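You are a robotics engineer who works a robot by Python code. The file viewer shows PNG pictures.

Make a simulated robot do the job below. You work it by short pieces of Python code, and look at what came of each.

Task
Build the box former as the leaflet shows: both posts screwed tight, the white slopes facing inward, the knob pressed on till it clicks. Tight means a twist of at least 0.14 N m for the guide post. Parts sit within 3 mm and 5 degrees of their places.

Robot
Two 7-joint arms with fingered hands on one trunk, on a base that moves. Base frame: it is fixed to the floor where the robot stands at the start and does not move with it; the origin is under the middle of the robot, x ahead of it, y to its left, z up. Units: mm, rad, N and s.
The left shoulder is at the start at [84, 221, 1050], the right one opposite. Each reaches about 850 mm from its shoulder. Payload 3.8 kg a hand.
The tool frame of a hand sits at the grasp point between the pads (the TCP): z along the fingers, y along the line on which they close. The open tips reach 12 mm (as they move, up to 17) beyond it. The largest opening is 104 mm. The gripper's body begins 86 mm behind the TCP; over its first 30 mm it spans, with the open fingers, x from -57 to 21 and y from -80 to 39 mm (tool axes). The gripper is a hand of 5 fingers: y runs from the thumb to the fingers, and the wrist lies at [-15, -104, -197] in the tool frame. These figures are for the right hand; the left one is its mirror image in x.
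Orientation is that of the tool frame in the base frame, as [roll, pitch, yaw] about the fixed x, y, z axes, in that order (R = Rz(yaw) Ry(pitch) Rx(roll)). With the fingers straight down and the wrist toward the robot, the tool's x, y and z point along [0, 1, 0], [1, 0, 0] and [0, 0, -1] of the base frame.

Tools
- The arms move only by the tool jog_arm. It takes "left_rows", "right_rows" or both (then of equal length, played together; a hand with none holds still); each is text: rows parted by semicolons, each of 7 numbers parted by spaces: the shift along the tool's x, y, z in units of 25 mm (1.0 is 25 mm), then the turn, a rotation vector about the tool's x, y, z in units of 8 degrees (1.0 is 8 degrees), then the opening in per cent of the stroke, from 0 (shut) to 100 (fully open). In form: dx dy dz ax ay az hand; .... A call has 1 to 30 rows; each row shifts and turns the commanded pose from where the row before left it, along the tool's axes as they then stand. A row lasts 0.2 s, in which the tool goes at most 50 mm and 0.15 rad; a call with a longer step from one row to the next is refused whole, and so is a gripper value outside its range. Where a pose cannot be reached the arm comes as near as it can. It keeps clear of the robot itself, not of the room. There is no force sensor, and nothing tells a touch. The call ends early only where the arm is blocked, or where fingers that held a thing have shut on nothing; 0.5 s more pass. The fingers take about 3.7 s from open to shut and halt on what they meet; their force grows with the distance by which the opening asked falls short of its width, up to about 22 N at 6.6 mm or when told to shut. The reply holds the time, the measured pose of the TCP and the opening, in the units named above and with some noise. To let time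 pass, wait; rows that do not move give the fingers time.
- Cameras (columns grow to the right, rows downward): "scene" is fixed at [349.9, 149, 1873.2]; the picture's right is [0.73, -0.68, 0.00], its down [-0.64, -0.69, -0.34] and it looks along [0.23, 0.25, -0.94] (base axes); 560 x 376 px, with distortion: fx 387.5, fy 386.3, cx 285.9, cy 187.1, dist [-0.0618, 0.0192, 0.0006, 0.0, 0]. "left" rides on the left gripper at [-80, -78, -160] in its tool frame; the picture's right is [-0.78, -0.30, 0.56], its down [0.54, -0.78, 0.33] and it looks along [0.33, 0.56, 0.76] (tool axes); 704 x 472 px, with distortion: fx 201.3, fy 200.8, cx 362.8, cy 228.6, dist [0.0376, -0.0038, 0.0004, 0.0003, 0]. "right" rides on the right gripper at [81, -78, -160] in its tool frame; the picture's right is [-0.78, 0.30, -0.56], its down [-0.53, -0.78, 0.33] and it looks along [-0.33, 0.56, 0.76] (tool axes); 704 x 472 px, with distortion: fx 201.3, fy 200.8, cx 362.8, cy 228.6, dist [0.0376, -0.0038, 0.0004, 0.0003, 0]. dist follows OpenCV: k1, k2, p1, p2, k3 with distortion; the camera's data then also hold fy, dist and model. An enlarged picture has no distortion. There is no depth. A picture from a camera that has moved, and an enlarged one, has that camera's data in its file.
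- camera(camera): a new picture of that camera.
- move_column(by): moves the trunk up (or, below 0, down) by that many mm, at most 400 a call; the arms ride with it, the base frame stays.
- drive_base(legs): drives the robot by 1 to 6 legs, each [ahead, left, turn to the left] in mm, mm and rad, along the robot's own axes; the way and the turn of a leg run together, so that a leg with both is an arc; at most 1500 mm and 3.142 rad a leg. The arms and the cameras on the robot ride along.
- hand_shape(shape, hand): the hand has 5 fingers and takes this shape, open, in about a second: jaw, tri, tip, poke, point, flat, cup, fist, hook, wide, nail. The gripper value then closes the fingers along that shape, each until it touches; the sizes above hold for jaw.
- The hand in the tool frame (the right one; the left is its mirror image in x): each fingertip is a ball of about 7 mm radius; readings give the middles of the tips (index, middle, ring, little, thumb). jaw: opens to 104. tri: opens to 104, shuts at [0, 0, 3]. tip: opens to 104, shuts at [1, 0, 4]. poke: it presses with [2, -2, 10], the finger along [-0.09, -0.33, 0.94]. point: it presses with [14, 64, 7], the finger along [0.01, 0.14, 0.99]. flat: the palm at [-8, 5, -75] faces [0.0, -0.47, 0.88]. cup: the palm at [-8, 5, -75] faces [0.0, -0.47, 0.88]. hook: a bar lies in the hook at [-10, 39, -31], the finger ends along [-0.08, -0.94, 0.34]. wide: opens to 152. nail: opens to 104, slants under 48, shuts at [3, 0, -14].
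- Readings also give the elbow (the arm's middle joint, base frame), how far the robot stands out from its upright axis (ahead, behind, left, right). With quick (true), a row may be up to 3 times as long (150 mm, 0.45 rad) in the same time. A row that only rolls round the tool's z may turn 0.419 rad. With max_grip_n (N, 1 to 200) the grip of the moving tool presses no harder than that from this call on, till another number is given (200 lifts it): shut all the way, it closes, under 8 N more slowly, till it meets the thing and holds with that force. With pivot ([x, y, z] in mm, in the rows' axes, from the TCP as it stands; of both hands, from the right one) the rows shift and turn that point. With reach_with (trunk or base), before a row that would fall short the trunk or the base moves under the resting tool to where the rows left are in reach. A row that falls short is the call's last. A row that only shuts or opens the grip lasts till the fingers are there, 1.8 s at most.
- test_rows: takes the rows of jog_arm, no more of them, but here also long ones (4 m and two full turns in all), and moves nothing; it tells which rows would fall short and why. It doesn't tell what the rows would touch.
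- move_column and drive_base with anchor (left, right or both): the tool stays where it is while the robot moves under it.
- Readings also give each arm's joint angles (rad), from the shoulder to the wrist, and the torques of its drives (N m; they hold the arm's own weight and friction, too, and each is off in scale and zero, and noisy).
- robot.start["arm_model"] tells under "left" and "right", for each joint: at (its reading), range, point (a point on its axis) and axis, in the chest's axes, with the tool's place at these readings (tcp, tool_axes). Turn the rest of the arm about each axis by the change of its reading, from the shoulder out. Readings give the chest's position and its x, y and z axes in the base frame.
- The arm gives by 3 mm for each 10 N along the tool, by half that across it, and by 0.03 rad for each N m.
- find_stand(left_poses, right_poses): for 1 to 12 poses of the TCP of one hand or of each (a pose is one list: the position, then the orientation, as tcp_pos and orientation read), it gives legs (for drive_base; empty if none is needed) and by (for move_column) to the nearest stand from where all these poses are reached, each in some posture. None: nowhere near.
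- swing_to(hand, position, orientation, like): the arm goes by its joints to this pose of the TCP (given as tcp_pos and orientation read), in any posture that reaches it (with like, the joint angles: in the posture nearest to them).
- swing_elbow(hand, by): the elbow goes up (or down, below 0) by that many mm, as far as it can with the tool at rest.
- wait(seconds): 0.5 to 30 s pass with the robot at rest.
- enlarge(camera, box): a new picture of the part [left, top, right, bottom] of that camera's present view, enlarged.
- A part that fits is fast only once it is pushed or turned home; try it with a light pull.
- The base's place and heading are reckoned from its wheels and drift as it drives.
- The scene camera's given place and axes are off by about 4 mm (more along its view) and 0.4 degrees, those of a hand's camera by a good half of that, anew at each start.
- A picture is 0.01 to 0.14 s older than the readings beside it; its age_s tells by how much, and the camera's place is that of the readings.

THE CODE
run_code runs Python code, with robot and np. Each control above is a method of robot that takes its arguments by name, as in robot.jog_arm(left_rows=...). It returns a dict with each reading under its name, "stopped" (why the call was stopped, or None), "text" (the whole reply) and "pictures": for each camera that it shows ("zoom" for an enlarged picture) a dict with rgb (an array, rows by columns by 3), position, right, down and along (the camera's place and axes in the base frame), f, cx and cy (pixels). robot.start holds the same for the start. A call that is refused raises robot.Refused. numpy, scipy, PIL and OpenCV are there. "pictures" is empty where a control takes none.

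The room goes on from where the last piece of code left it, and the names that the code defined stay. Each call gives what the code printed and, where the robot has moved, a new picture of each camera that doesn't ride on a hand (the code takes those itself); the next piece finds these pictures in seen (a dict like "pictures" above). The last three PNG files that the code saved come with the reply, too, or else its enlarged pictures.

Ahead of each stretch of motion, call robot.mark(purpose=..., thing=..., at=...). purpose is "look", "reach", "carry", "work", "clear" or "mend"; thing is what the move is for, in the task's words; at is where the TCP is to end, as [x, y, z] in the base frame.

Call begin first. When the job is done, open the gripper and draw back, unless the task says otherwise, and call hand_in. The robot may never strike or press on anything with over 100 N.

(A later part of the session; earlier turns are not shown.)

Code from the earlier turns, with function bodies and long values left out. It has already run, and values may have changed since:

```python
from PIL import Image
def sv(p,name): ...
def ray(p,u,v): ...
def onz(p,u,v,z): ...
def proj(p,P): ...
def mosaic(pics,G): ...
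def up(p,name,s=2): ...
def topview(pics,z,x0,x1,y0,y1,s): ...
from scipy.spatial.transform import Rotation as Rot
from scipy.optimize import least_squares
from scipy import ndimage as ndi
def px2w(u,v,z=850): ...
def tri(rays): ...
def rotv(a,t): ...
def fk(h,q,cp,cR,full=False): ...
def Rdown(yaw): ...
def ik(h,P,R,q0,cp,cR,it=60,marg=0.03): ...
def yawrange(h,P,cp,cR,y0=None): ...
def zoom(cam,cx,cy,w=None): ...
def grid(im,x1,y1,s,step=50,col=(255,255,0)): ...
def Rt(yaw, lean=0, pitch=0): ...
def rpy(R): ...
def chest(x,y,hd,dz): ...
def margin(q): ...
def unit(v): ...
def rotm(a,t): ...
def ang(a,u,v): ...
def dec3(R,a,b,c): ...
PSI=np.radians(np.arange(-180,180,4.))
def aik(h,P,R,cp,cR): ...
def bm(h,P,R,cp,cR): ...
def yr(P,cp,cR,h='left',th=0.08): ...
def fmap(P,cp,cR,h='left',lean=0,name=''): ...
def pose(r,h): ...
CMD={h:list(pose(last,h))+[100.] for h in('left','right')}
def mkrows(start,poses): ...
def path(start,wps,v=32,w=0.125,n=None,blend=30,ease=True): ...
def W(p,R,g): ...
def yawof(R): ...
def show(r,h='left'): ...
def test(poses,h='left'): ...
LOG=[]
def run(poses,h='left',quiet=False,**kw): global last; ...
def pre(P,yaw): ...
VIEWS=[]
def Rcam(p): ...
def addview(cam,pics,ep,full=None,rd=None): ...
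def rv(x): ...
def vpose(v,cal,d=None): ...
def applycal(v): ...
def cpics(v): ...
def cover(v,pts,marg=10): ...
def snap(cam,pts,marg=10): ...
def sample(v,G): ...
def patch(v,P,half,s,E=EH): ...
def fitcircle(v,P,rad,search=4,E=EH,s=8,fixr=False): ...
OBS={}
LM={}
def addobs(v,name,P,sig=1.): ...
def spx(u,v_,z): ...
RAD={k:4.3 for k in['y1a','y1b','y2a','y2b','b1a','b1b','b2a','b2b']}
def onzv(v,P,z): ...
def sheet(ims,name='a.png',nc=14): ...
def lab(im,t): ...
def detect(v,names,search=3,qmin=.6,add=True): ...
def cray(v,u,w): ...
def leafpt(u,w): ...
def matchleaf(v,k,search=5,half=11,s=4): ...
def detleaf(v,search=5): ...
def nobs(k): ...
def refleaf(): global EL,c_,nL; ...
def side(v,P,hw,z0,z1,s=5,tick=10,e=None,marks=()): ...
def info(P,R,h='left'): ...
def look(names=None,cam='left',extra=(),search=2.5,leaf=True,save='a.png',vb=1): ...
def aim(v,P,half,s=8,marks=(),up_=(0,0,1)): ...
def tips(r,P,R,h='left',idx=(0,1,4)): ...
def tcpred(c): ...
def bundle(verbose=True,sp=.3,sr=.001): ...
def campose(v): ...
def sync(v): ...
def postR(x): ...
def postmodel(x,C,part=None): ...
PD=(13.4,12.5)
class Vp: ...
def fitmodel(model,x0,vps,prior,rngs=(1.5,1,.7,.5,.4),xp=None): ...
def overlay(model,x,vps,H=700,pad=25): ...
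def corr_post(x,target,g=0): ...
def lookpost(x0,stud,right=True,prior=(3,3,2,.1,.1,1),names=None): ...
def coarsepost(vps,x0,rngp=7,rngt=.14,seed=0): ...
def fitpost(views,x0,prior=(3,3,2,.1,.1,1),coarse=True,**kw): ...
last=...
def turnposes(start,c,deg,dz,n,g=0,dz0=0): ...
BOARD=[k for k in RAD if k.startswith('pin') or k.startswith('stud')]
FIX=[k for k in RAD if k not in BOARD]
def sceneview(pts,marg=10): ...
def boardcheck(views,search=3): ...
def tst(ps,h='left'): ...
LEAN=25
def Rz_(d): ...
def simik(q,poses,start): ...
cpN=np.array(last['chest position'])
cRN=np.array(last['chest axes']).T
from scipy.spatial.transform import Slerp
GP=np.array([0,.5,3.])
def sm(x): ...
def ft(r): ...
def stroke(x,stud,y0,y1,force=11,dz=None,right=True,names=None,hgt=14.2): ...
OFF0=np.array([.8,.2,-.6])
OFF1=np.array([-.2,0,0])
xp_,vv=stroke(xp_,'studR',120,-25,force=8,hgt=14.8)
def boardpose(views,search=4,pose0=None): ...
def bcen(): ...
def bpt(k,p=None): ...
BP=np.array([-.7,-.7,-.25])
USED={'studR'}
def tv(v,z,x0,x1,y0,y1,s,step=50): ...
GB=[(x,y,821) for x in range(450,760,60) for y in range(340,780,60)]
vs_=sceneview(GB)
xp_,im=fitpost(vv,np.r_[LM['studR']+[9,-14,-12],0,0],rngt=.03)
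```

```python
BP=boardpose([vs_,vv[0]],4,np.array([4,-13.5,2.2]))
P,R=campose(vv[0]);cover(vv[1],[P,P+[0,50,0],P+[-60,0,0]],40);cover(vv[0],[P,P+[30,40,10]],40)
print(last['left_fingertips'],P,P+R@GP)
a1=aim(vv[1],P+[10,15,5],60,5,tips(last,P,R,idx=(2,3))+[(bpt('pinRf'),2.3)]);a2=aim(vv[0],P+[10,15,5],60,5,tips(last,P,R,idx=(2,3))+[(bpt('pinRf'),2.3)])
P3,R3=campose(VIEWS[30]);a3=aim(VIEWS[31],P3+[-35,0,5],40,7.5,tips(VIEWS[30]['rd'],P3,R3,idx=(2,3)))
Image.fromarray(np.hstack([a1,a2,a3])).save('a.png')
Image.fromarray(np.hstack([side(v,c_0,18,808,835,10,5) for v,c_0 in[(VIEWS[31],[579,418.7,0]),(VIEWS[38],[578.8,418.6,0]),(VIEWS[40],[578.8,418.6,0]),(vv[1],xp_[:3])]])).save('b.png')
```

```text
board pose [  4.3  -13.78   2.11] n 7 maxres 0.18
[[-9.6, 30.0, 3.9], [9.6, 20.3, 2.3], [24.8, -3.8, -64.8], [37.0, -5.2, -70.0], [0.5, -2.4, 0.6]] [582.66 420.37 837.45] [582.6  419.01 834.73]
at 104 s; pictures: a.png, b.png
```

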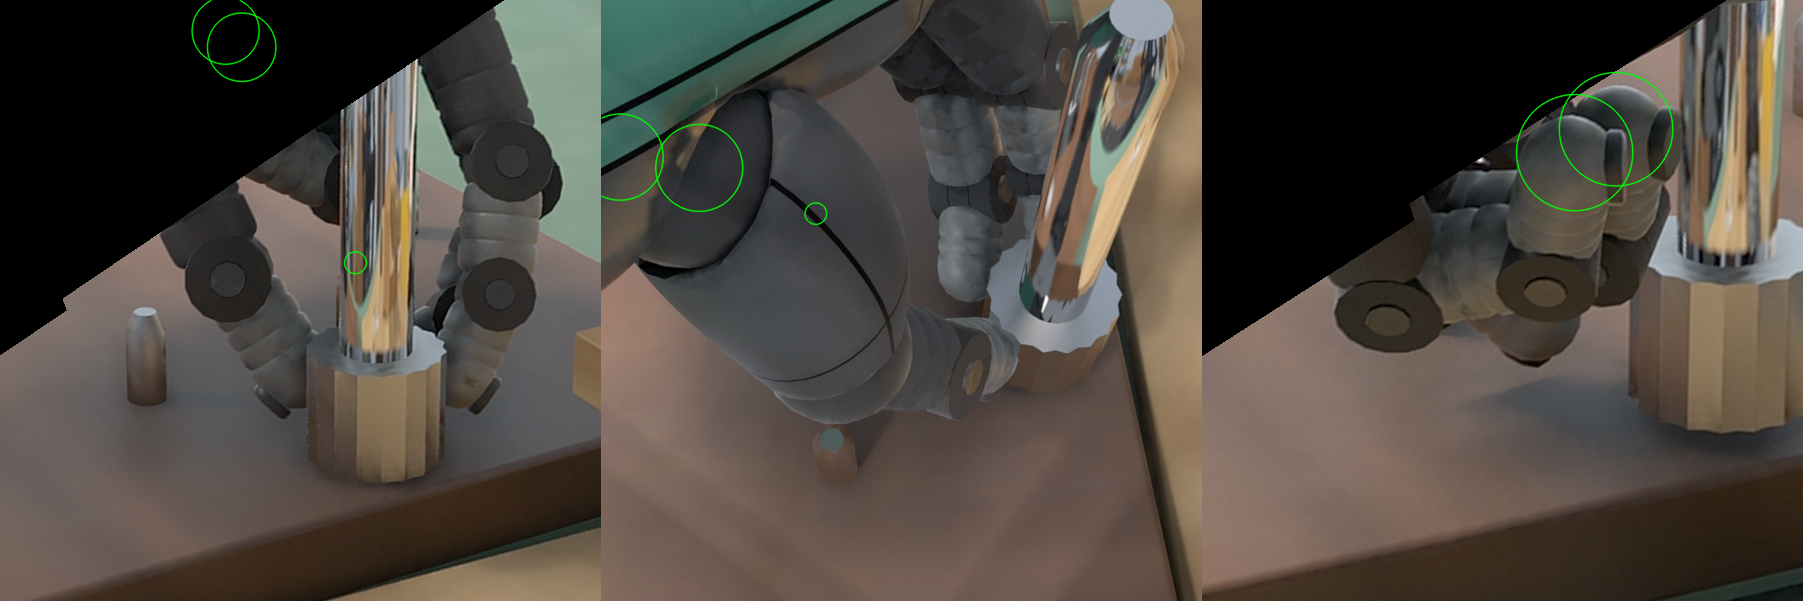

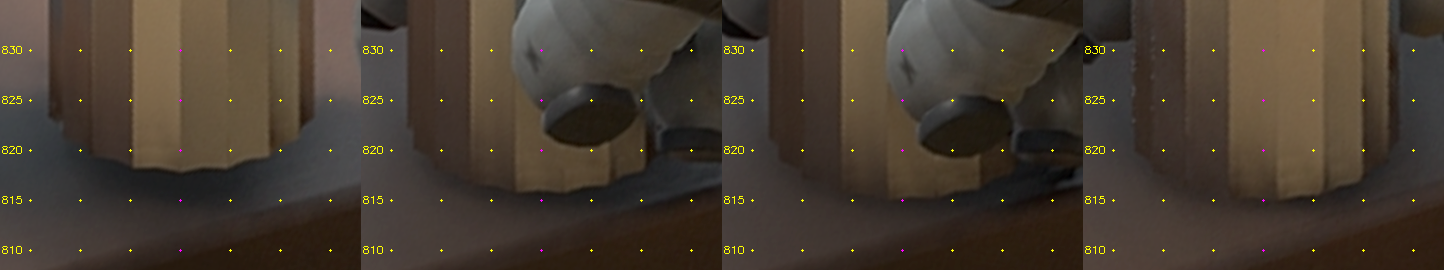

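```python
def backto(x,y0,hgt=15,op=38,off=np.zeros(3)):
    P0,R0_,_=CMD['left'];c=x[:3]+postR(x)[:,2]*hgt;yn=yawof(R0_);deg=y0-yn;n=int(np.ceil(abs(deg)/8.4))+1
    ps=[W(P0,R0_,op)];wt=np.minimum(1,np.minimum(np.arange(1,n+1),np.arange(n,0,-1))/2);g0=P0+R0_@GP;sl=Slerp([0,1],Rot.from_matrix([Rz_(-yn)@R0_,Rt(0,LEAN)]))
    for i,f in enumerate(np.cumsum(wt)/wt.sum()):
        f=min(f,1);R=Rz_(yn+deg*f)@sl(f).as_matrix();k=min(1,(i+1)/3);ps.append(W(g0*(1-k)+(c+off)*k-R@GP,R,op if i<3 else 38 if f<.9 else 33))
    t_=tst(ps);assert t_.startswith('every'),t_
    robot.mark(purpose='reach',thing='guide post',at=[float(a) for a in ps[-1][0]]);return run(ps)
def state(x,stud,right=True,names=None):
    global BP
    b=np.array(x[:3]);ex_=[b+[0,0,z] for z in(0,25,50,75,100)]+[b+[a,c,20] for a in(-25,25) for c in(-25,25)];names=names or FIX
    vv=[look(names,extra=ex_+[bpt(k) for k in BOARD],save=None,vb=0)]
    if right: vv.append(look(names,cam='right',extra=ex_,save=None,vb=0))
    BP=boardpose([sceneview([bpt(k) for k in BOARD]),vv[0]],8)
    x2,im=fitpost(vv,np.r_[bpt(stud)[:2],x[2],0,0],rngp=2,rngt=.02);P,R=campose(vv[0]);y=yawof(R)
    t=[P+R@np.array(a)-x2[:3] for a in np.array(last['left_fingertips'])[[0,1,4]]]
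    print('depth',(x2[2]-LM[stud][2]).round(2),'yaw',round(y,1),'spin rel board',((np.degrees(x2[5])-BP[2])%22.5).round(1),'GP rel',P+R@GP-x2[:3],'m-c',P-CMD['left'][0],'tip az',np.array([np.degrees(np.arctan2(a[1],a[0])) for a in t]),'rad',np.array([np.hypot(*a[:2]) for a in t]));ft(last)
    STI.append(np.vstack([aim(v,x2[:3]+[0,0,20],35,4.3) for v in vv]));Image.fromarray(np.hstack([i for i in STI[-5:] if i.shape==STI[-1].shape])).save('a.png');return x2,vv
STI=[]
r=backto(xp_,65,15.5,52);xp_,vv=state(xp_,'studR')
```

```text
t=109.8 stopped=None P=[588.9 404.8 838.8] dP=[ 0.88 -0.45 -1.13] yaw=65.17 dR=[0.04 0.   0.17] w=32.9 q=[-0.22  0.62 -0.48  2.06 -0.36 -1.45  2.18] el=[225.2, 583.9, 1053.2] tq=[4.47, 3.63, 2.68, 6.03, -1.01, 0.21, 0.01]
view 46 ['y1a', 'y1b', 'pa'] leaf 7
view 47 ['y1a', 'y1b', 'y2a', 'b1a', 'b1b', 'b2a', 'pa', 'ppin', 'post2'] leaf 14
board pose [  4.31 -13.72   2.09] n 13 maxres 0.24
post bottom [589.38 405.19 821.51] tilt deg [0.07 0.04] spin 18.4 inl 157
depth -11.61 yaw 65.1 spin rel board 16.3 GP rel [ 1.07 -0.93 14.45] m-c [ 1.06 -0.92 -1.25] tip az [  41.96   79.39 -111.58] rad [24.47 23.74 26.04]
tips [[-8.8, 23.4, 3.7], [8.8, 23.9, 4.8], [-0.2, -25.1, 2.9]]
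at 110 s; pictures: scene, a.png
```

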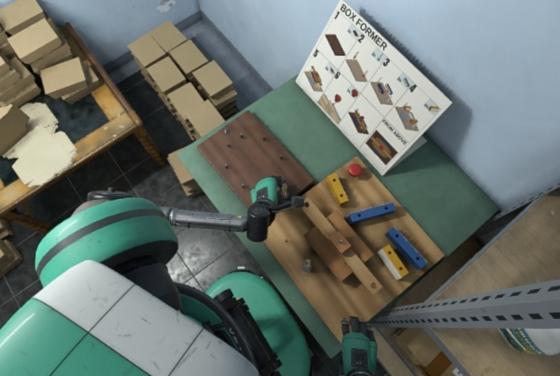

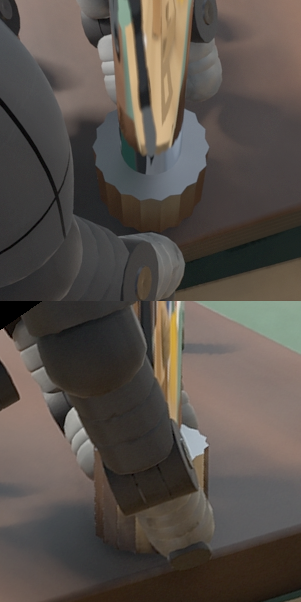

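```python
def spin32(v,x):
    az=np.arctan2(*(v['C']-x[:3])[[1,0]]);a=az+np.radians(np.arange(-50,50,.25));zz=np.arange(3,20,.5)
    G=x[:3]+np.stack(np.broadcast_arrays(12.95*np.cos(a)[None],12.95*np.sin(a)[None],zz[:,None]),-1);im=np.sqrt(sample(v,G).astype(float)+4)
    g=np.linalg.norm(np.median(ndi.gaussian_filter1d(im,2.5,axis=1,order=1),0),axis=1);g=np.sqrt(g);g-=g.mean();z=(g*np.exp(32j*a)).sum();return round(np.degrees(np.angle(z))/32%11.25,1),round(abs(z)/abs(g).sum(),2)
def spin16(v,x):
    az=np.arctan2(*(v['C']-x[:3])[[1,0]]);a=az+np.radians(np.arange(-120,120,.5));rr=np.arange(11.3,14.8,.05)
    G=x[:3]+np.stack(np.broadcast_arrays(rr[:,None]*np.cos(a)[None],rr[:,None]*np.sin(a)[None],22.),-1);im=np.sqrt(sample(v,G).astype(float)+4)
    g=np.linalg.norm(ndi.gaussian_filter(im,(2.5,1,0),order=(1,0,0)),axis=2);e=rr[g.argmax(0)];e=np.clip(e-ndi.median_filter(e,45),-.6,.6);z=(e*np.exp(16j*a)).sum();return round(np.degrees(np.angle(z))/16%22.5,1),round(abs(z)/abs(e).sum(),2)
for i in(42,43,46,47):print(i,spin32(VIEWS[i],xp_),spin16(VIEWS[i],xp_))
P0,R0_,_=CMD['left'];P1=P0+[-.8,.7,.4];G_=12.5
robot.mark(purpose='work',thing='guide post',at=[float(a) for a in P1])
ps=[W(P1,R0_,24),W(P1,R0_,G_),W(P1,R0_,G_)]+turnposes([P1,R0_],P1+R0_@GP,-15,-.5,3,G_)
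r=run(ps,max_grip_n=200);xp_,vv=state(xp_,'studR');print([(spin32(v,xp_),spin16(v,xp_)) for v in vv])
```

```text
42 (np.float64(3.2), np.float64(0.22)) (np.float64(8.8), np.float64(0.04))
43 (np.float64(3.6), np.float64(0.1)) (np.float64(5.9), np.float64(0.14))
46 (np.float64(1.4), np.float64(0.25)) (np.float64(0.6), np.float64(0.16))
47 (np.float64(5.3), np.float64(0.24)) (np.float64(5.0), np.float64(0.21))
t=112.0 stopped=None P=[587.  403.7 839.8] dP=[-0.29 -2.6  -0.03] yaw=50.44 dR=[ 0.35 -0.19  0.44] w=20.7 q=[-0.27  0.79 -0.48  2.1  -0.27 -1.24  2.09] el=[230.2, 621.4, 1084.7] tq=[3.86, 5.46, 4.62, 5.51, -1.03, 0.15, 0.0]
view 49 ['y1a', 'y1b', 'b1b', 'pa'] leaf 9
view 50 ['y1a', 'y1b', 'y2a', 'b1a', 'b1b', 'b2a', 'pa', 'ppin', 'post2'] leaf 14
board pose [  4.3  -13.71   2.08] n 12 maxres 0.28
post bottom [589.53 405.16 821.47] tilt deg [-0.02  0.15] spin 16.2 inl 166
depth -11.7 yaw 50.4 spin rel board 14.2 GP rel [-0.01 -1.21 14.91] m-c [ 0.93 -1.95 -0.72] tip az [  19.89   80.63 -124.7 ] rad [16.41 17.57 17.31]
tips [[-8.3, 15.6, 3.1], [9.8, 16.6, 1.3], [-1.2, -15.8, 2.1]]
[((np.float64(9.9), np.float64(0.2)), (np.float64(13.3), np.float64(0.36))), ((np.float64(4.2), np.float64(0.15)), (np.float64(16.5), np.float64(0.1)))]
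at 112 s; pictures: scene, a.png
```

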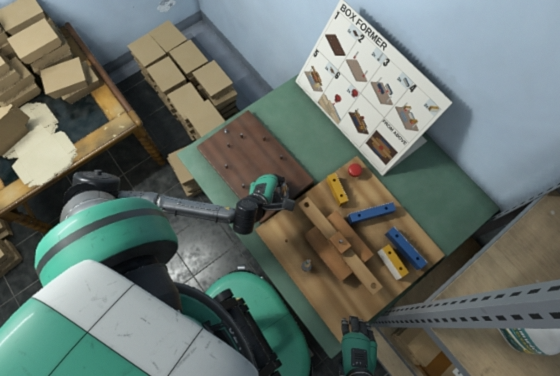

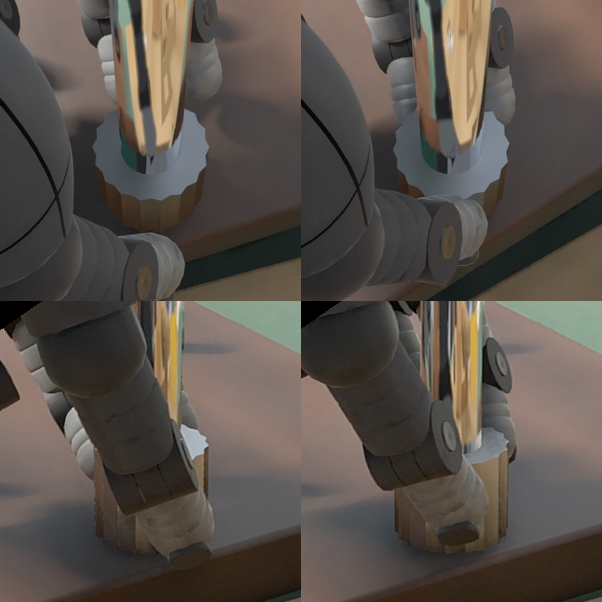

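```python
def prof(v,x):
    az=np.arctan2(*(v['C']-x[:3])[[1,0]]);a=az+np.radians(np.arange(-120,120,.5));rr=np.arange(11.3,14.8,.05)
    G=x[:3]+np.stack(np.broadcast_arrays(rr[:,None]*np.cos(a)[None],rr[:,None]*np.sin(a)[None],22.),-1);im=np.sqrt(sample(v,G).astype(float)+4)
    g=np.linalg.norm(ndi.gaussian_filter(im,(2.5,1,0),order=(1,0,0)),axis=2);e=rr[g.argmax(0)];return a,np.clip(e-ndi.median_filter(e,41),-.6,.6)
for i in(46,49):
    a,e=prof(VIEWS[i],xp_);print([(N,round(abs((e*np.exp(1j*N*a)).sum())/abs(e).sum(),2)) for N in range(15,22)])
def spinN(v,x,N=18):
    a,e=prof(v,x);z=(e*np.exp(1j*N*a)).sum()
    az=np.arctan2(*(v['C']-x[:3])[[1,0]]);b=az+np.radians(np.arange(-50,50,.25));zz=np.arange(3,20,.5)
    G=x[:3]+np.stack(np.broadcast_arrays(12.95*np.cos(b)[None],12.95*np.sin(b)[None],zz[:,None]),-1);im=np.sqrt(sample(v,G).astype(float)+4)
    g=np.sqrt(np.linalg.norm(np.median(ndi.gaussian_filter1d(im,2.5,axis=1,order=1),0),axis=1));g-=g.mean();w=(g*np.exp(2j*N*b)).sum()
    return f"{v['cam']} top {np.degrees(np.angle(z))/N%(360/N):.1f} ({abs(z)/abs(e).sum():.2f}) side {np.degrees(np.angle(w))/2/N%(180/N):.1f} ({abs(w)/abs(g).sum():.2f})"
for i in(42,43,46,47,49,50):print(i,spinN(VIEWS[i],xp_))
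for i,z in[(28,824.5),(29,824.5),(30,824.5),(31,824.5),(32,823.8),(33,823.8),(35,823.1),(36,823.1),(37,822.4),(38,822.4),(39,821.7),(40,821.7)]:print(i,spinN(VIEWS[i],np.array([578.85,418.65,z])))
```

```text
[(15, np.float64(0.01)), (16, np.float64(0.13)), (17, np.float64(0.36)), (18, np.float64(0.79)), (19, np.float64(0.3)), (20, np.float64(0.18)), (21, np.float64(0.02))]
[(15, np.float64(0.17)), (16, np.float64(0.34)), (17, np.float64(0.16)), (18, np.float64(0.6)), (19, np.float64(0.18)), (20, np.float64(0.41)), (21, np.float64(0.24))]
42 left top 19.4 (0.77) side 9.9 (0.30)
43 right top 19.0 (0.54) side 9.0 (0.29)
46 left top 18.6 (0.79) side 8.8 (0.26)
47 right top 6.4 (0.17) side 8.9 (0.18)
49 left top 8.2 (0.60) side 0.4 (0.16)
50 right top 8.6 (0.02) side 2.5 (0.03)
28 left top 14.3 (0.47) side 4.0 (0.14)
29 right top 15.6 (0.78) side 5.5 (0.23)
30 left top 15.3 (0.57) side 6.0 (0.29)
31 right top 15.7 (0.57) side 5.6 (0.28)
32 left top 17.0 (0.66) side 4.3 (0.15)
33 right top 17.2 (0.37) side 6.1 (0.38)
35 left top 17.5 (0.74) side 9.8 (0.12)
36 right top 18.6 (0.12) side 6.2 (0.30)
37 left top 4.1 (0.63) side 1.1 (0.22)
38 right top 5.3 (0.35) side 3.5 (0.36)
39 left top 8.8 (0.68) side 1.2 (0.19)
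40 right top 9.7 (0.20) side 8.2 (0.43)
at 112 s; pictures: none, as the robot has not moved
```

```python
def postmodel(x,C,part=None):
    R=postR(x);c=R.T@(C-x[:3]);az=np.arctan2(c[1],c[0]);Ro,Ri=PD
    th=np.arange(37)*np.pi/18;rr=np.where(np.arange(37)%2==0,Ro,Ri);V=np.c_[rr*np.cos(th),rr*np.sin(th),0*th];t=np.diff(V,axis=0);ca=np.cos(th[:-1]+.09-az);pts=[];tg=[];vis=[]
    for f in(.25,.75):
        m=V[:-1]+f*t;pts+=[m+[0,0,22],m];tg+=[t,t];vis+=[ca>-.75,ca>.3]
    z=np.arange(26,92,2.5)
    for sg in(1,-1):
        a=az+sg*np.arccos(7/np.hypot(*c[:2]));pts.append(np.c_[7*np.cos(a)+0*z,7*np.sin(a)+0*z,z]);tg.append(np.c_[0*z,0*z,1+0*z]);vis.append(z>0)
    for a,r_,h in[(az+np.linspace(-1.2,1.2,10),7,22),(np.arange(24)*np.pi/12,4,100)]:
        pts.append(np.c_[r_*np.cos(a),r_*np.sin(a),h+0*a]);tg.append(np.c_[-np.sin(a),np.cos(a),0*a]);vis.append(a>-99)
    return np.vstack(pts)@R.T+x[:3],np.vstack(tg)@R.T,np.concatenate(vis)
def twist(deg,stud,g=None,dz=0,shift=(0,0,0),right=True,**kw):
    global xp_,vv
    P0,R0_,g0=CMD['left'];P0=P0+shift;ps=turnposes([P0,R0_],P0+R0_@GP,deg,dz,int(np.ceil(abs(deg)/8.4))+1,g0 if g is None else g)
    t_=tst(ps);assert t_.startswith('every'),t_
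    r=run(ps,**kw);xp_,vv=state(xp_,stud,right);print([spinN(v,xp_) for v in vv])
twist(-15,'studR',shift=(0,.7,0))
```

```text
t=112.8 stopped=None P=[586.9 404.2 839.7] dP=[-0.54 -3.12 -0.13] yaw=35.24 dR=[ 0.26 -0.24  0.24] w=20.8 q=[-0.31  0.96 -0.45  2.11 -0.16 -0.99  2.  ] el=[238.7, 651.1, 1120.6] tq=[3.17, 7.22, 5.36, 4.25, -0.91, -0.41, -0.03]
view 52 ['y1a', 'y1b', 'b1a', 'b1b', 'pa'] leaf 9
view 53 ['y1a', 'y1b', 'y2a', 'b1b', 'b2a', 'pa', 'ppin', 'post2'] leaf 14
board pose [  4.3  -13.71   2.07] n 10 maxres 0.24
post bottom [589.44 405.03 821.51] tilt deg [0.09 0.22] spin 12.3 inl 201
depth -11.71 yaw 35.4 spin rel board 10.2 GP rel [-0.17 -1.04 14.75] m-c [ 0.68 -2.61 -0.84] tip az [   5.27   65.35 -139.71] rad [16.58 17.74 17.11]
tips [[-8.3, 15.6, 3.1], [9.8, 16.6, 1.3], [-1.2, -15.8, 2.1]]
['left top 11.8 (0.44) side 4.6 (0.18)', 'right top 13.8 (0.25) side 6.6 (0.04)']
at 113 s; pictures: scene, a.png
```

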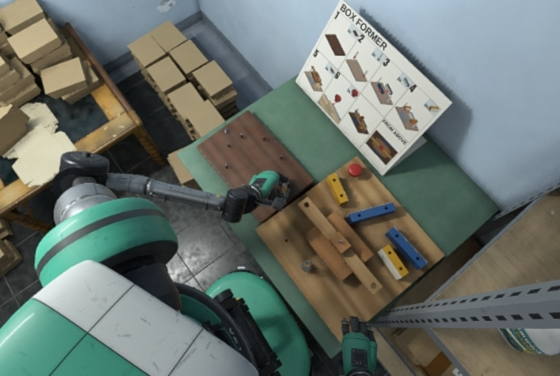

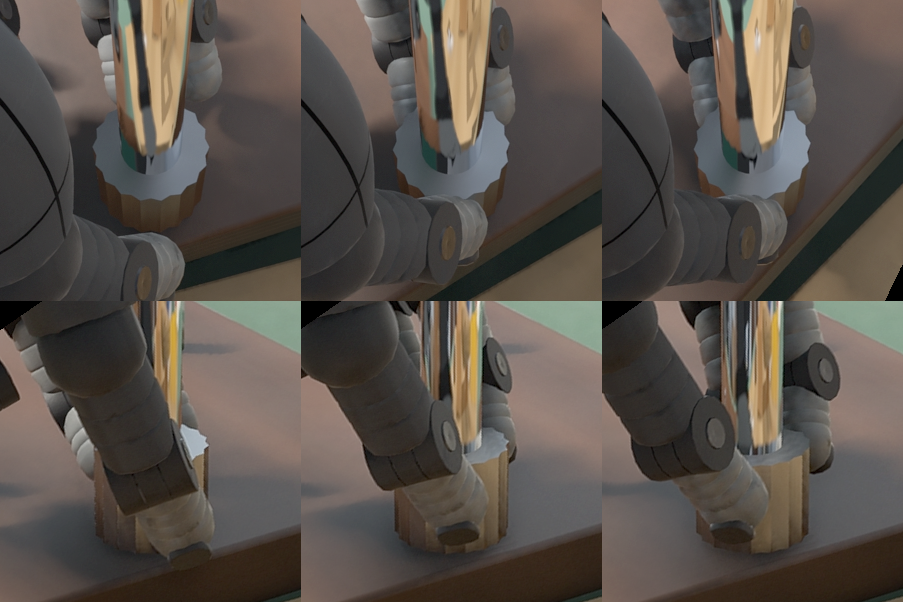

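```python
sync(vv[0]);print(last['robot x, y, heading'],last['chest position'])
twist(-35,'studR',shift=(0,.6,0))
```

```text
[174.3, 204.4, -0.173] [152.3, 208.5, 1300.0]
t=114.4 stopped=None P=[587.7 406.  838.9] dP=[-1.05  0.16 -0.08] yaw=0.17 dR=[-0.16 -0.06 -0.23] w=20.4 q=[-0.14  1.29 -0.63  1.98  0.21 -0.36  1.57] el=[287.9, 687.2, 1195.7] tq=[6.52, 9.85, 6.9, 1.6, -0.76, -0.15, 0.02]
view 55 ['y1a', 'y1b', 'y2a', 'y2b', 'b1a', 'b1b', 'b2b', 'pa', 'ppin'] leaf 11
view 56 ['y1b', 'y2a', 'b1a', 'b1b', 'b2a', 'pa', 'ppin', 'post2'] leaf 14
board pose [  4.31 -13.68   2.08] n 7 maxres 0.22
post bottom [589.4  405.09 821.46] tilt deg [0.14 0.07] spin -4.3 inl 219
depth -11.77 yaw 0.2 spin rel board 16.1 GP rel [-0.66 -0.98 14.97] m-c [-0.52 -0.46  0.16] tip az [ -30.44   28.89 -177.56] rad [16.75 17.4  17.28]
tips [[-8.3, 15.6, 3.1], [10.2, 16.4, 2.8], [0.0, -16.1, 2.3]]
['left top 15.0 (0.49) side 9.2 (0.18)', 'right top 15.2 (0.44) side 6.9 (0.23)']
at 114 s; pictures: scene, a.png
```

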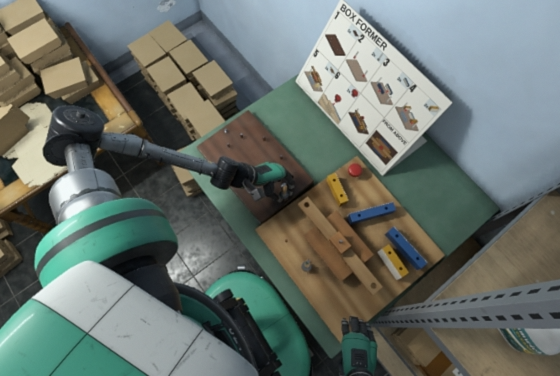

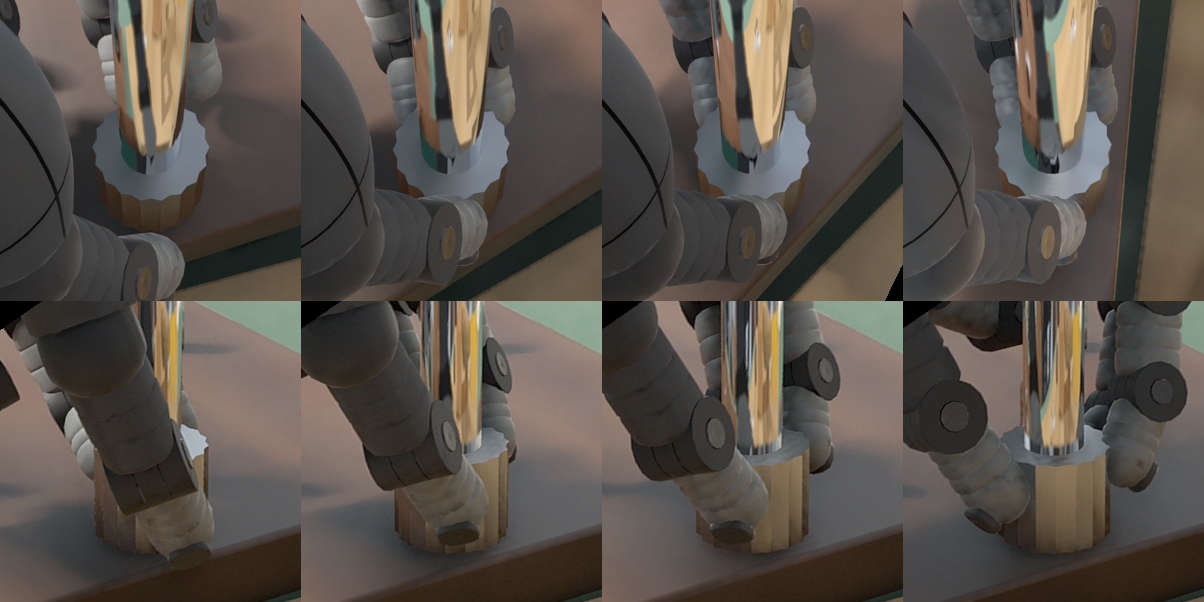

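```python
q=np.array(last['left_joint angles']);P0,R0_,g0=CMD['left'];ps=turnposes([P0,R0_],P0+R0_@GP,-80,0,11,g0)
for qq,ok in simik(q,ps,CMD['left']):print(qq,ok)
a=aik('left',P0,R0_,cpN,cRN)
for ps_ in (60,40,20):
    j=np.argmin(abs(np.degrees(PSI)-ps_));o=simik(a['q'][j],ps,CMD['left']);Q=np.array([x[0] for x in o]);print(ps_,a['el'][j],a['q'][j],'min|q6|',abs(Q[:,5]).min().round(2),'maxstep',abs(np.diff(Q,axis=0)).max().round(2),Q[-1])
for e in LOG[-12:]:print(e[2]['time'],round(yawof(e[1][1])),e[2]['left_joint angles'],e[2]['left_width'],e[2]['text'].split('time')[0][:200])
```

```text
[-0.07  1.31 -0.7   1.96  0.29 -0.31  1.47] True
[ 0.2   1.36 -0.98  1.9   0.61 -0.19  1.13] True
[ 0.7   1.38 -1.49  1.84  1.42 -0.11  0.32] True
[ 0.64  1.35 -1.39  1.78  2.06 -0.23 -0.42] True
[ 0.6   1.31 -1.3   1.7   2.18 -0.38 -0.65] True
[ 0.61  1.27 -1.27  1.63  2.22 -0.53 -0.79] True
[ 0.64  1.22 -1.25  1.56  2.22 -0.68 -0.89] True
[ 0.67  1.17 -1.25  1.48  2.2  -0.82 -0.98] True
[ 0.71  1.11 -1.25  1.4   2.17 -0.95 -1.06] True
[ 0.75  1.05 -1.26  1.33  2.14 -1.07 -1.15] True
[ 0.78  1.02 -1.26  1.29  2.13 -1.13 -1.19] True
60 [ 189.46  626.82 1093.65] [-0.48  0.74 -0.01  1.99  0.69 -0.63  0.58] min|q6| 0.52 maxstep 0.27 [ 0.36  0.81 -0.52  1.29  1.66 -1.41 -1.09]
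40 [ 161.08  560.76 1050.08] [-0.45  0.43  0.15  1.99  0.72 -0.81  0.26] min|q6| 0.8 maxstep 0.18 [ 0.29  0.69 -0.32  1.29  1.5  -1.52 -1.09]
20 [ 154.16  481.94 1021.64] [-0.38  0.13  0.3   1.99  0.67 -0.98 -0.01] min|q6| 1.0 maxstep 0.13 [ 0.25  0.54 -0.11  1.29  1.31 -1.66 -1.11]
52.5 120 [-0.009, 0.054, -0.281, 1.726, -0.688, -1.977, 2.51] 35.9 
59.7 -80 [0.688, 1.045, -1.159, 1.321, 2.084, -1.162, -1.194] 17.9 
67.3 120 [0.014, 0.119, -0.337, 1.723, -0.606, -2.012, 2.564] 35.5 
74.8 -80 [0.682, 1.042, -1.154, 1.318, 2.079, -1.155, -1.187] 18.1 
82.4 120 [0.016, 0.108, -0.33, 1.71, -0.614, -2.005, 2.566] 34.4 
89.5 -80 [0.681, 1.038, -1.15, 1.312, 2.079, -1.155, -1.19] 18.4 
97.0 120 [0.016, 0.11, -0.33, 1.709, -0.621, -2.009, 2.562] 34.5 
104.1 -25 [0.489, 1.384, -1.255, 1.792, 2.049, -0.204, -0.407] 19.8 
109.8 65 [-0.216, 0.625, -0.482, 2.058, -0.356, -1.452, 2.178] 32.9 
112.0 50 [-0.267, 0.794, -0.478, 2.1, -0.267, -1.239, 2.094] 20.7 
112.8 35 [-0.311, 0.96, -0.454, 2.107, -0.162, -0.986, 1.995] 20.8 
114.4 0 [-0.14, 1.286, -0.628, 1.976, 0.208, -0.363, 1.569] 20.4
at 114 s; pictures: none, as the robot has not moved
```

```python
r=robot.swing_elbow(hand='left',by=-140);last=r;show(r);ft(r)
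twist(-30,'studR',shift=(.3,.4,0))
```

```text
t=116.1 stopped=None P=[587.5 406.  839. ] dP=[-1.25  0.16  0.02] yaw=0.12 dR=[-0.16  0.04 -0.27] w=19.5 q=[-0.46  0.53  0.1   1.97  0.74 -0.75  0.34] el=[166.4, 582.2, 1062.6] tq=[4.07, 5.71, 5.31, 5.83, -0.54, 1.16, -0.09]
tips [[-8.3, 15.6, 3.1], [7.2, 17.6, 3.6], [1.1, -16.4, 1.8]]
t=117.6 stopped=None P=[588.7 406.7 838.1] dP=[-1.05  0.36 -0.88] yaw=-29.80 dR=[-0.04  0.25 -0.2 ] w=19.5 q=[-0.26  0.79 -0.05  1.74  1.38 -0.86 -0.33] el=[239.6, 626.7, 1094.5] tq=[6.39, 8.53, 6.46, 4.16, -0.26, 1.3, -0.17]
view 58 ['y1a', 'y1b', 'y2a', 'y2b', 'b1a', 'b1b', 'b2a', 'pa', 'pb', 'ppin', 'post2'] leaf 12
view 59 ['y1a', 'y1b', 'y2a', 'b1a', 'b1b', 'b2a', 'pa', 'ppin', 'post2'] leaf 14
board pose [  4.3  -13.72   2.1 ] n 8 maxres 0.15
post bottom [589.48 405.07 821.42] tilt deg [0.06 0.03] spin 8.4 inl 224
depth -11.85 yaw -29.6 spin rel board 6.2 GP rel [-0.53  0.34 14.5 ] m-c [-0.62  0.43 -0.34] tip az [-56.1   -2.82 154.49] rad [16.38 17.79 17.28]
tips [[-8.1, 15.8, 3.0], [9.0, 17.0, 3.4], [-2.0, -16.1, 1.7]]
['left top 10.0 (0.50) side 0.2 (0.21)', 'right top 7.3 (0.24) side 9.1 (0.27)']
at 118 s; pictures: scene, a.png
```

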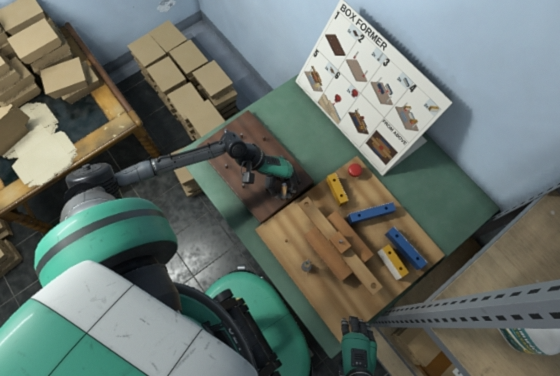

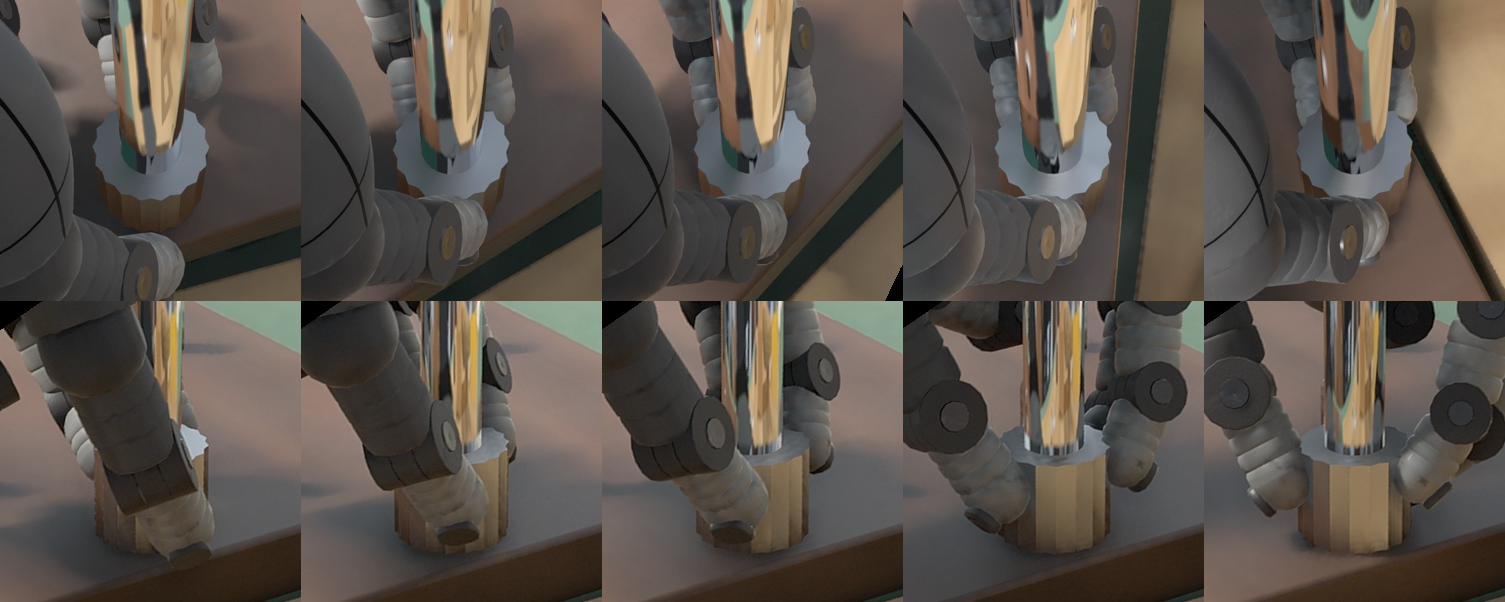

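```python
twist(-15,'studR')
```

```text
t=118.5 stopped=None P=[589.3 408.4 839.1] dP=[-0.79  2.16  0.12] yaw=-44.32 dR=[-0.19  0.03  0.28] w=19.4 q=[-0.1   0.8  -0.13  1.61  1.52 -1.04 -0.61] el=[273.8, 623.1, 1088.3] tq=[7.96, 8.34, 5.77, 5.33, 0.65, 0.67, -0.16]
view 61 ['y1a', 'y1b', 'y2a', 'y2b', 'b1a', 'b1b', 'b2a', 'b2b', 'pa', 'pb', 'ppin', 'post2'] leaf 10
view 62 ['y1a', 'y1b', 'y2a', 'b1a', 'b1b', 'b2a', 'ppin', 'post2'] leaf 14
board pose [  4.27 -13.74   2.12] n 6 maxres 0.11
post bottom [589.54 405.06 821.35] tilt deg [ 0.01 -0.03] spin 19.0 inl 229
depth -11.85 yaw -44.3 spin rel board 16.9 GP rel [ 0.05  0.92 14.44] m-c [ 0.    1.01 -0.48] tip az [-68.75 -15.73 139.24] rad [16.09 18.15 17.27]
tips [[-8.1, 15.8, 3.0], [9.0, 17.0, 3.4], [-2.7, -16.1, 1.4]]
['left top 18.7 (0.48) side 1.0 (0.23)', 'right top 18.8 (0.33) side 9.7 (0.33)']
at 119 s; pictures: scene, a.png
```

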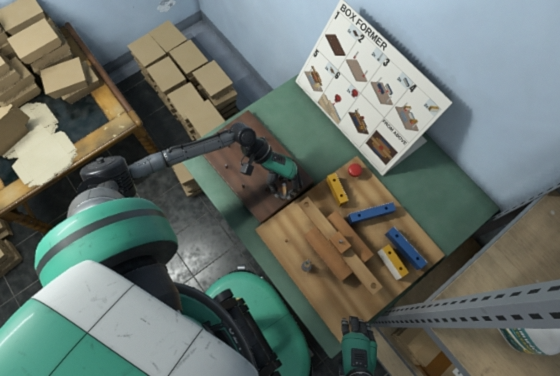

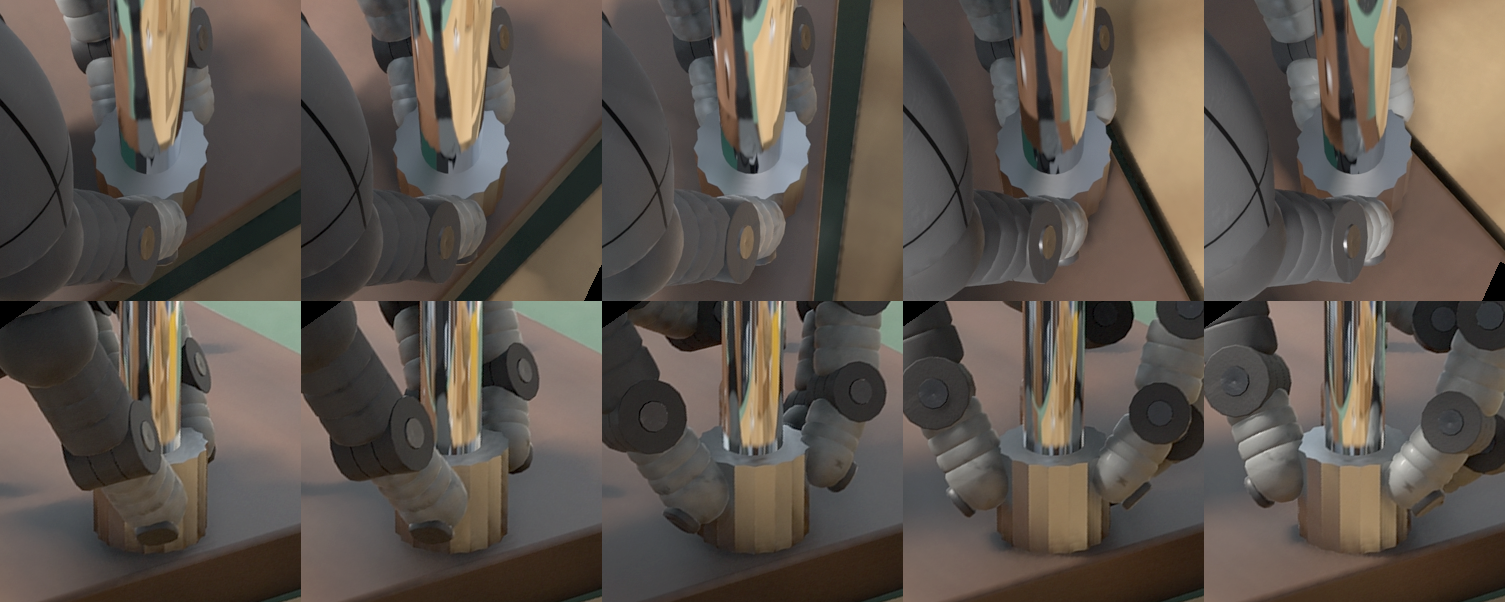

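```python
twist(-15,'studR',dz=-.4)
```

```text
t=119.6 stopped=None P=[591.8 408.9 839.1] dP=[1.4  2.83 0.52] yaw=-59.50 dR=[-0.03  0.04  0.11] w=19.5 q=[ 0.09  0.78 -0.23  1.46  1.57 -1.25 -0.83] el=[305.5, 607.6, 1089.3] tq=[7.89, 6.22, 3.73, 5.35, 0.78, 0.05, -0.08]
view 64 ['y1a', 'y1b', 'y2a', 'y2b', 'b1a', 'b1b', 'b2a', 'pa', 'pb', 'ppin', 'post2'] leaf 7
view 65 ['y1a', 'y1b', 'y2a', 'b1b', 'b2a', 'ppin', 'post2'] leaf 14
board pose [  4.31 -13.75   2.1 ] n 6 maxres 0.14
post bottom [589.43 405.12 821.37] tilt deg [ 0.05 -0.02] spin -7.3 inl 229
depth -11.87 yaw -59.4 spin rel board 13.1 GP rel [ 1.66  2.18 14.55] m-c [1.51 2.32 0.06] tip az [-79.24 -25.23 103.34] rad [17.48 18.74 15.84]
tips [[-8.9, 18.0, 3.9], [9.0, 17.0, 3.4], [2.0, -13.6, 2.2]]
['left top 12.3 (0.64) side 2.7 (0.12)', 'right top 13.3 (0.31) side 2.6 (0.34)']
at 120 s; pictures: scene, a.png
```

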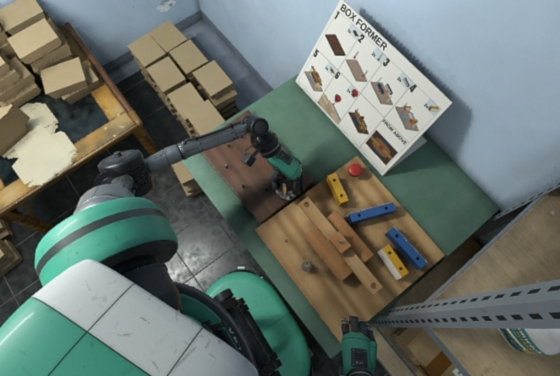

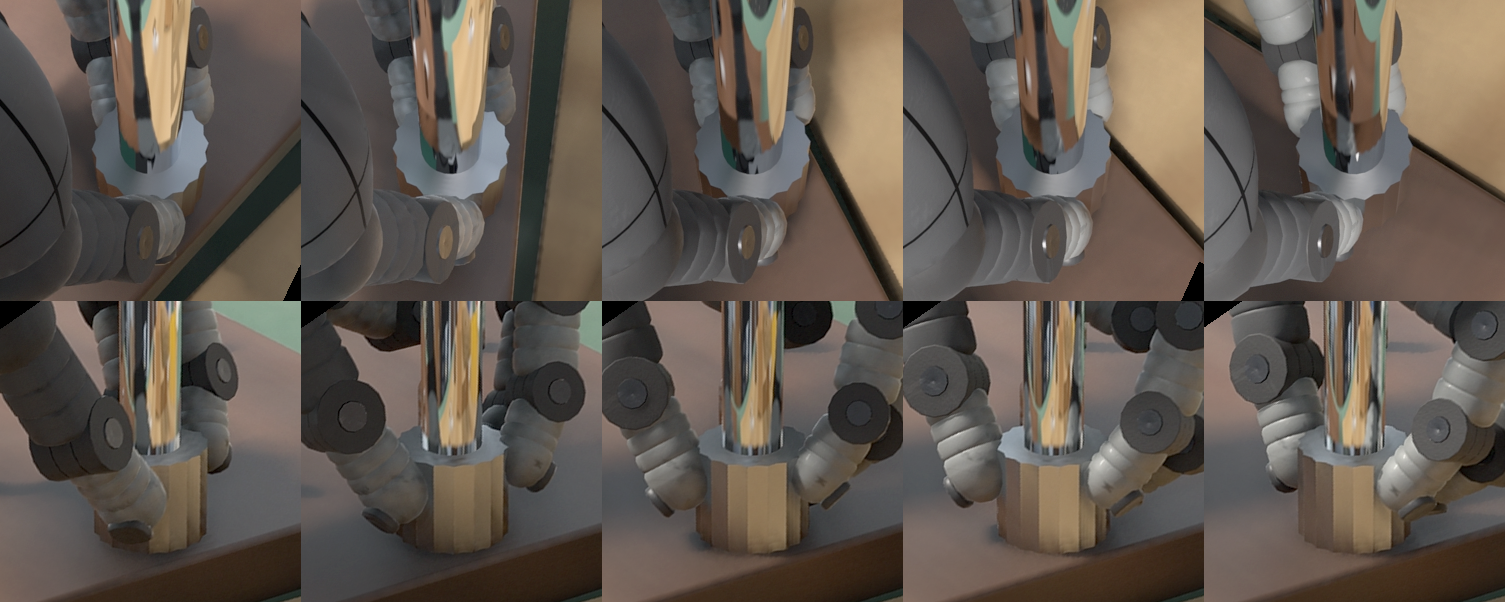

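```python
def relpose(va,vb):
    ks=[k for (i,k) in OBS if i==va['id'] and (vb['id'],k) in OBS];A=np.array([va['R']@OBS[(va['id'],k)][0]*np.linalg.norm(LM[k]-va['C'])+va['C'] for k in ks]);B=np.array([OBS[(vb['id'],k)][0] for k in ks]);T=campose(va)[0]
    def f(x):
        Q=rv(x[3:]/1e3);C=T+x[:3]+Q@(va['C']-T);D=(A-C)@(Q@va['R']);return ((D/np.linalg.norm(D,axis=1)[:,None]-B)*1e4).ravel()
    o=least_squares(f,np.zeros(6),loss='soft_l1');sd=np.sqrt(np.diag(np.linalg.inv(o.jac.T@o.jac)))*o.fun.std();print('shift',o.x[:3],'rot mrad',o.x[3:],'sd',sd[3:],'n',len(ks));return o.x
vA=vv[0];qA=last['left_joint angles'];P0,R0_,_=CMD['left']
r=run([W(P0,R0_,40)]);xp_,vv=state(xp_,'studR');print([spinN(v,xp_) for v in vv]);relpose(vA,vv[0]);print((np.array(last['left_joint angles'])-qA)*1e3)
```

```text
t=121.3 stopped=None P=[590.3 408.1 836.6] dP=[-0.1   2.03 -1.98] yaw=-59.92 dR=[ 0.04  0.01 -0.32] w=41.6 q=[ 0.09  0.78 -0.24  1.46  1.57 -1.25 -0.84] el=[311.5, 610.7, 1088.8] tq=[7.86, 8.16, 5.0, 5.09, 0.75, 0.21, 0.08]
view 67 ['y1a', 'y1b', 'y2a', 'b1a', 'b1b', 'pa', 'ppin', 'post2'] leaf 7
view 68 ['y1a', 'y1b', 'y2a', 'b1a', 'b1b', 'b2a', 'pa', 'ppin', 'post2'] leaf 14
board pose [  4.32 -13.74   2.08] n 7 maxres 0.18
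post bottom [589.4  405.13 821.38] tilt deg [ 0.05 -0.07] spin -7.1 inl 263
depth -11.91 yaw -59.8 spin rel board 13.3 GP rel [ 1.19  0.81 14.15] m-c [ 1.02  0.96 -0.34] tip az [-73.9  -41.28 116.72] rad [26.88 27.98 29.76]
tips [[-8.5, 26.7, 3.6], [8.7, 27.1, 4.0], [0.2, -29.1, 2.6]]
['left top 12.9 (0.74) side 2.9 (0.35)', 'right top 12.4 (0.74) side 3.1 (0.23)']
shift [-0.4  -1.32 -0.38] rot mrad [-0.42  1.18 -7.01] sd [0.06 0.04 0.04] n 15
[ 6. -2. -4. -3.  0. -5. -6.]
at 121 s; pictures: scene, a.png
```

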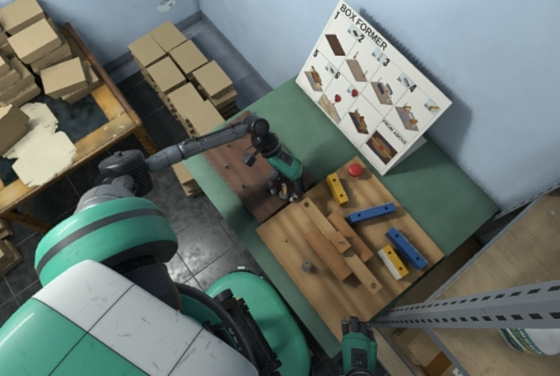

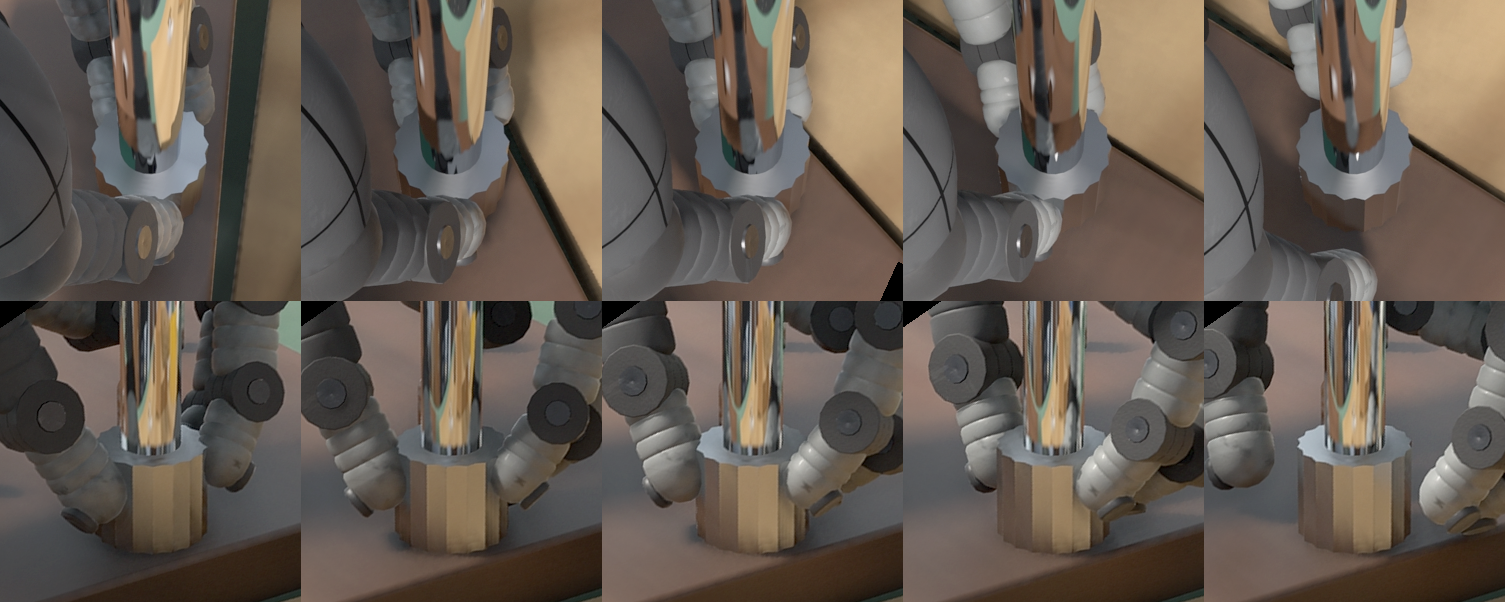

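```python
POSTR=xp_.copy();sync(vv[0]);P0,R0_,_=CMD['left'];c2=LM['post2']-[0,0,100];sL=bpt('studL');print(c2,sL)
def at(g,R,op): return W(np.array(g)-R@GP,R,op)
for y,l in[(40,25),(55,25),(70,25),(55,20),(70,20),(-145,25)]:
    seq=[W(P0+[0,0,110],R0_,40),at(c2+[0,40,120],Rt((y-60)/2,l),40),at(c2+[0,0,100],Rt(y,l),40),at(c2+[0,0,14.5],Rt(y,l),40),at(c2+[0,0,60],Rt(y,l),40),at([500,500,880],Rt(max(y,0),l),40),at(sL+[0,0,20],Rt(120,l),40)]
    print(y,l,tst(seq)[:130])
print(np.array(last['chest position']))
```

```text
[499.13 218.04 808.35] [602.47 678.69 833.45]
40 25 every row is in reach
55 25 every row is in reach
70 25 every row is in reach
55 20 every row is in reach
70 20 every row is in reach
-145 25 every row is in reach
[ 153.6  208.8 1299.1]
at 121 s; pictures: scene
```

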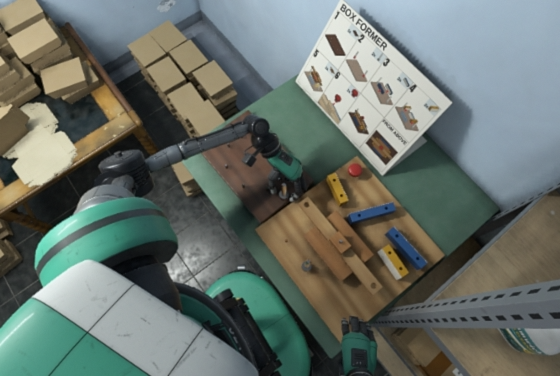

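```python
g0=P0+R0_@GP
ps=path(CMD['left'],[at(POSTR[:3]+[0,0,135],Rt(-28,25),42),at(c2+[0,0,138],Rt(28,25),42),at(c2+[0,0,50],Rt(50,25),38),at(c2+[0,0,14.8],Rt(50,25),34)],blend=22)
t_=tst(ps);print(t_,len(ps));assert t_.startswith('every')
robot.mark(purpose='reach',thing='guide post',at=[float(a) for a in ps[-1][0]]);r=run(ps);ft(r)
ex_=[c2+[0,0,z] for z in(0,25,50,75,100)]
vv=[look(FIX,extra=ex_,save=None),look(FIX,cam='right',extra=ex_,save=None,vb=0)]
xp_,im=fitpost(vv,np.r_[c2,0,0],coarse=False);P,R=campose(vv[0]);print('GP rel',P+R@GP-xp_[:3],'m-c',P-CMD['left'][0],np.degrees(Rot.from_matrix(R@CMD['left'][1].T).as_rotvec()))
BP=boardpose([sceneview([bpt(k) for k in BOARD])])
```

```text
every row is in reach 19
t=125.5 stopped=None P=[497.1 218.6 826. ] dP=[-0.74  0.13  0.13] yaw=49.76 dR=[-0.04 -0.09 -0.24] w=32.9 q=[-0.29  0.21 -0.77  1.98 -0.81 -1.42  2.02] el=[166.5, 472.3, 1017.0] tq=[1.92, -2.14, -0.2, 7.35, -0.82, 0.2, -0.03]
tips [[-8.3, 24.0, 4.2], [9.3, 25.3, 3.9], [0.3, -25.1, 3.7]]
view 70 ['y1a', 'y1b', 'y2a', 'y2b', 'b1b', 'b2a', 'b2b', 'pa', 'pb', 'ppin', 'post2'] leaf 7
median 0.28 bad [] left [ 0.41  0.63 -0.28  0.78  2.13 -4.8 ] tip [-0.15  0.68 -0.92] d [-0.51  0.95 -0.12 -1.25  0.26 -0.29]
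view 71 ['y1a', 'y1b', 'y2a', 'b1a', 'b1b', 'b2a', 'ppin', 'post2'] leaf 11
post bottom [499.28 217.67 808.62] tilt deg [-0.06  0.09] spin 14.2 inl 267
GP rel [ 0.15  0.66 14.71] m-c [0.29 0.29 0.18] [ 0.02 -0.14 -0.14]
board pose [  4.31 -13.74   2.08] n 9 maxres 0.23
at 126 s; pictures: scene, 1004_zoom.png, 1005_zoom.png, 1006_zoom.png
```

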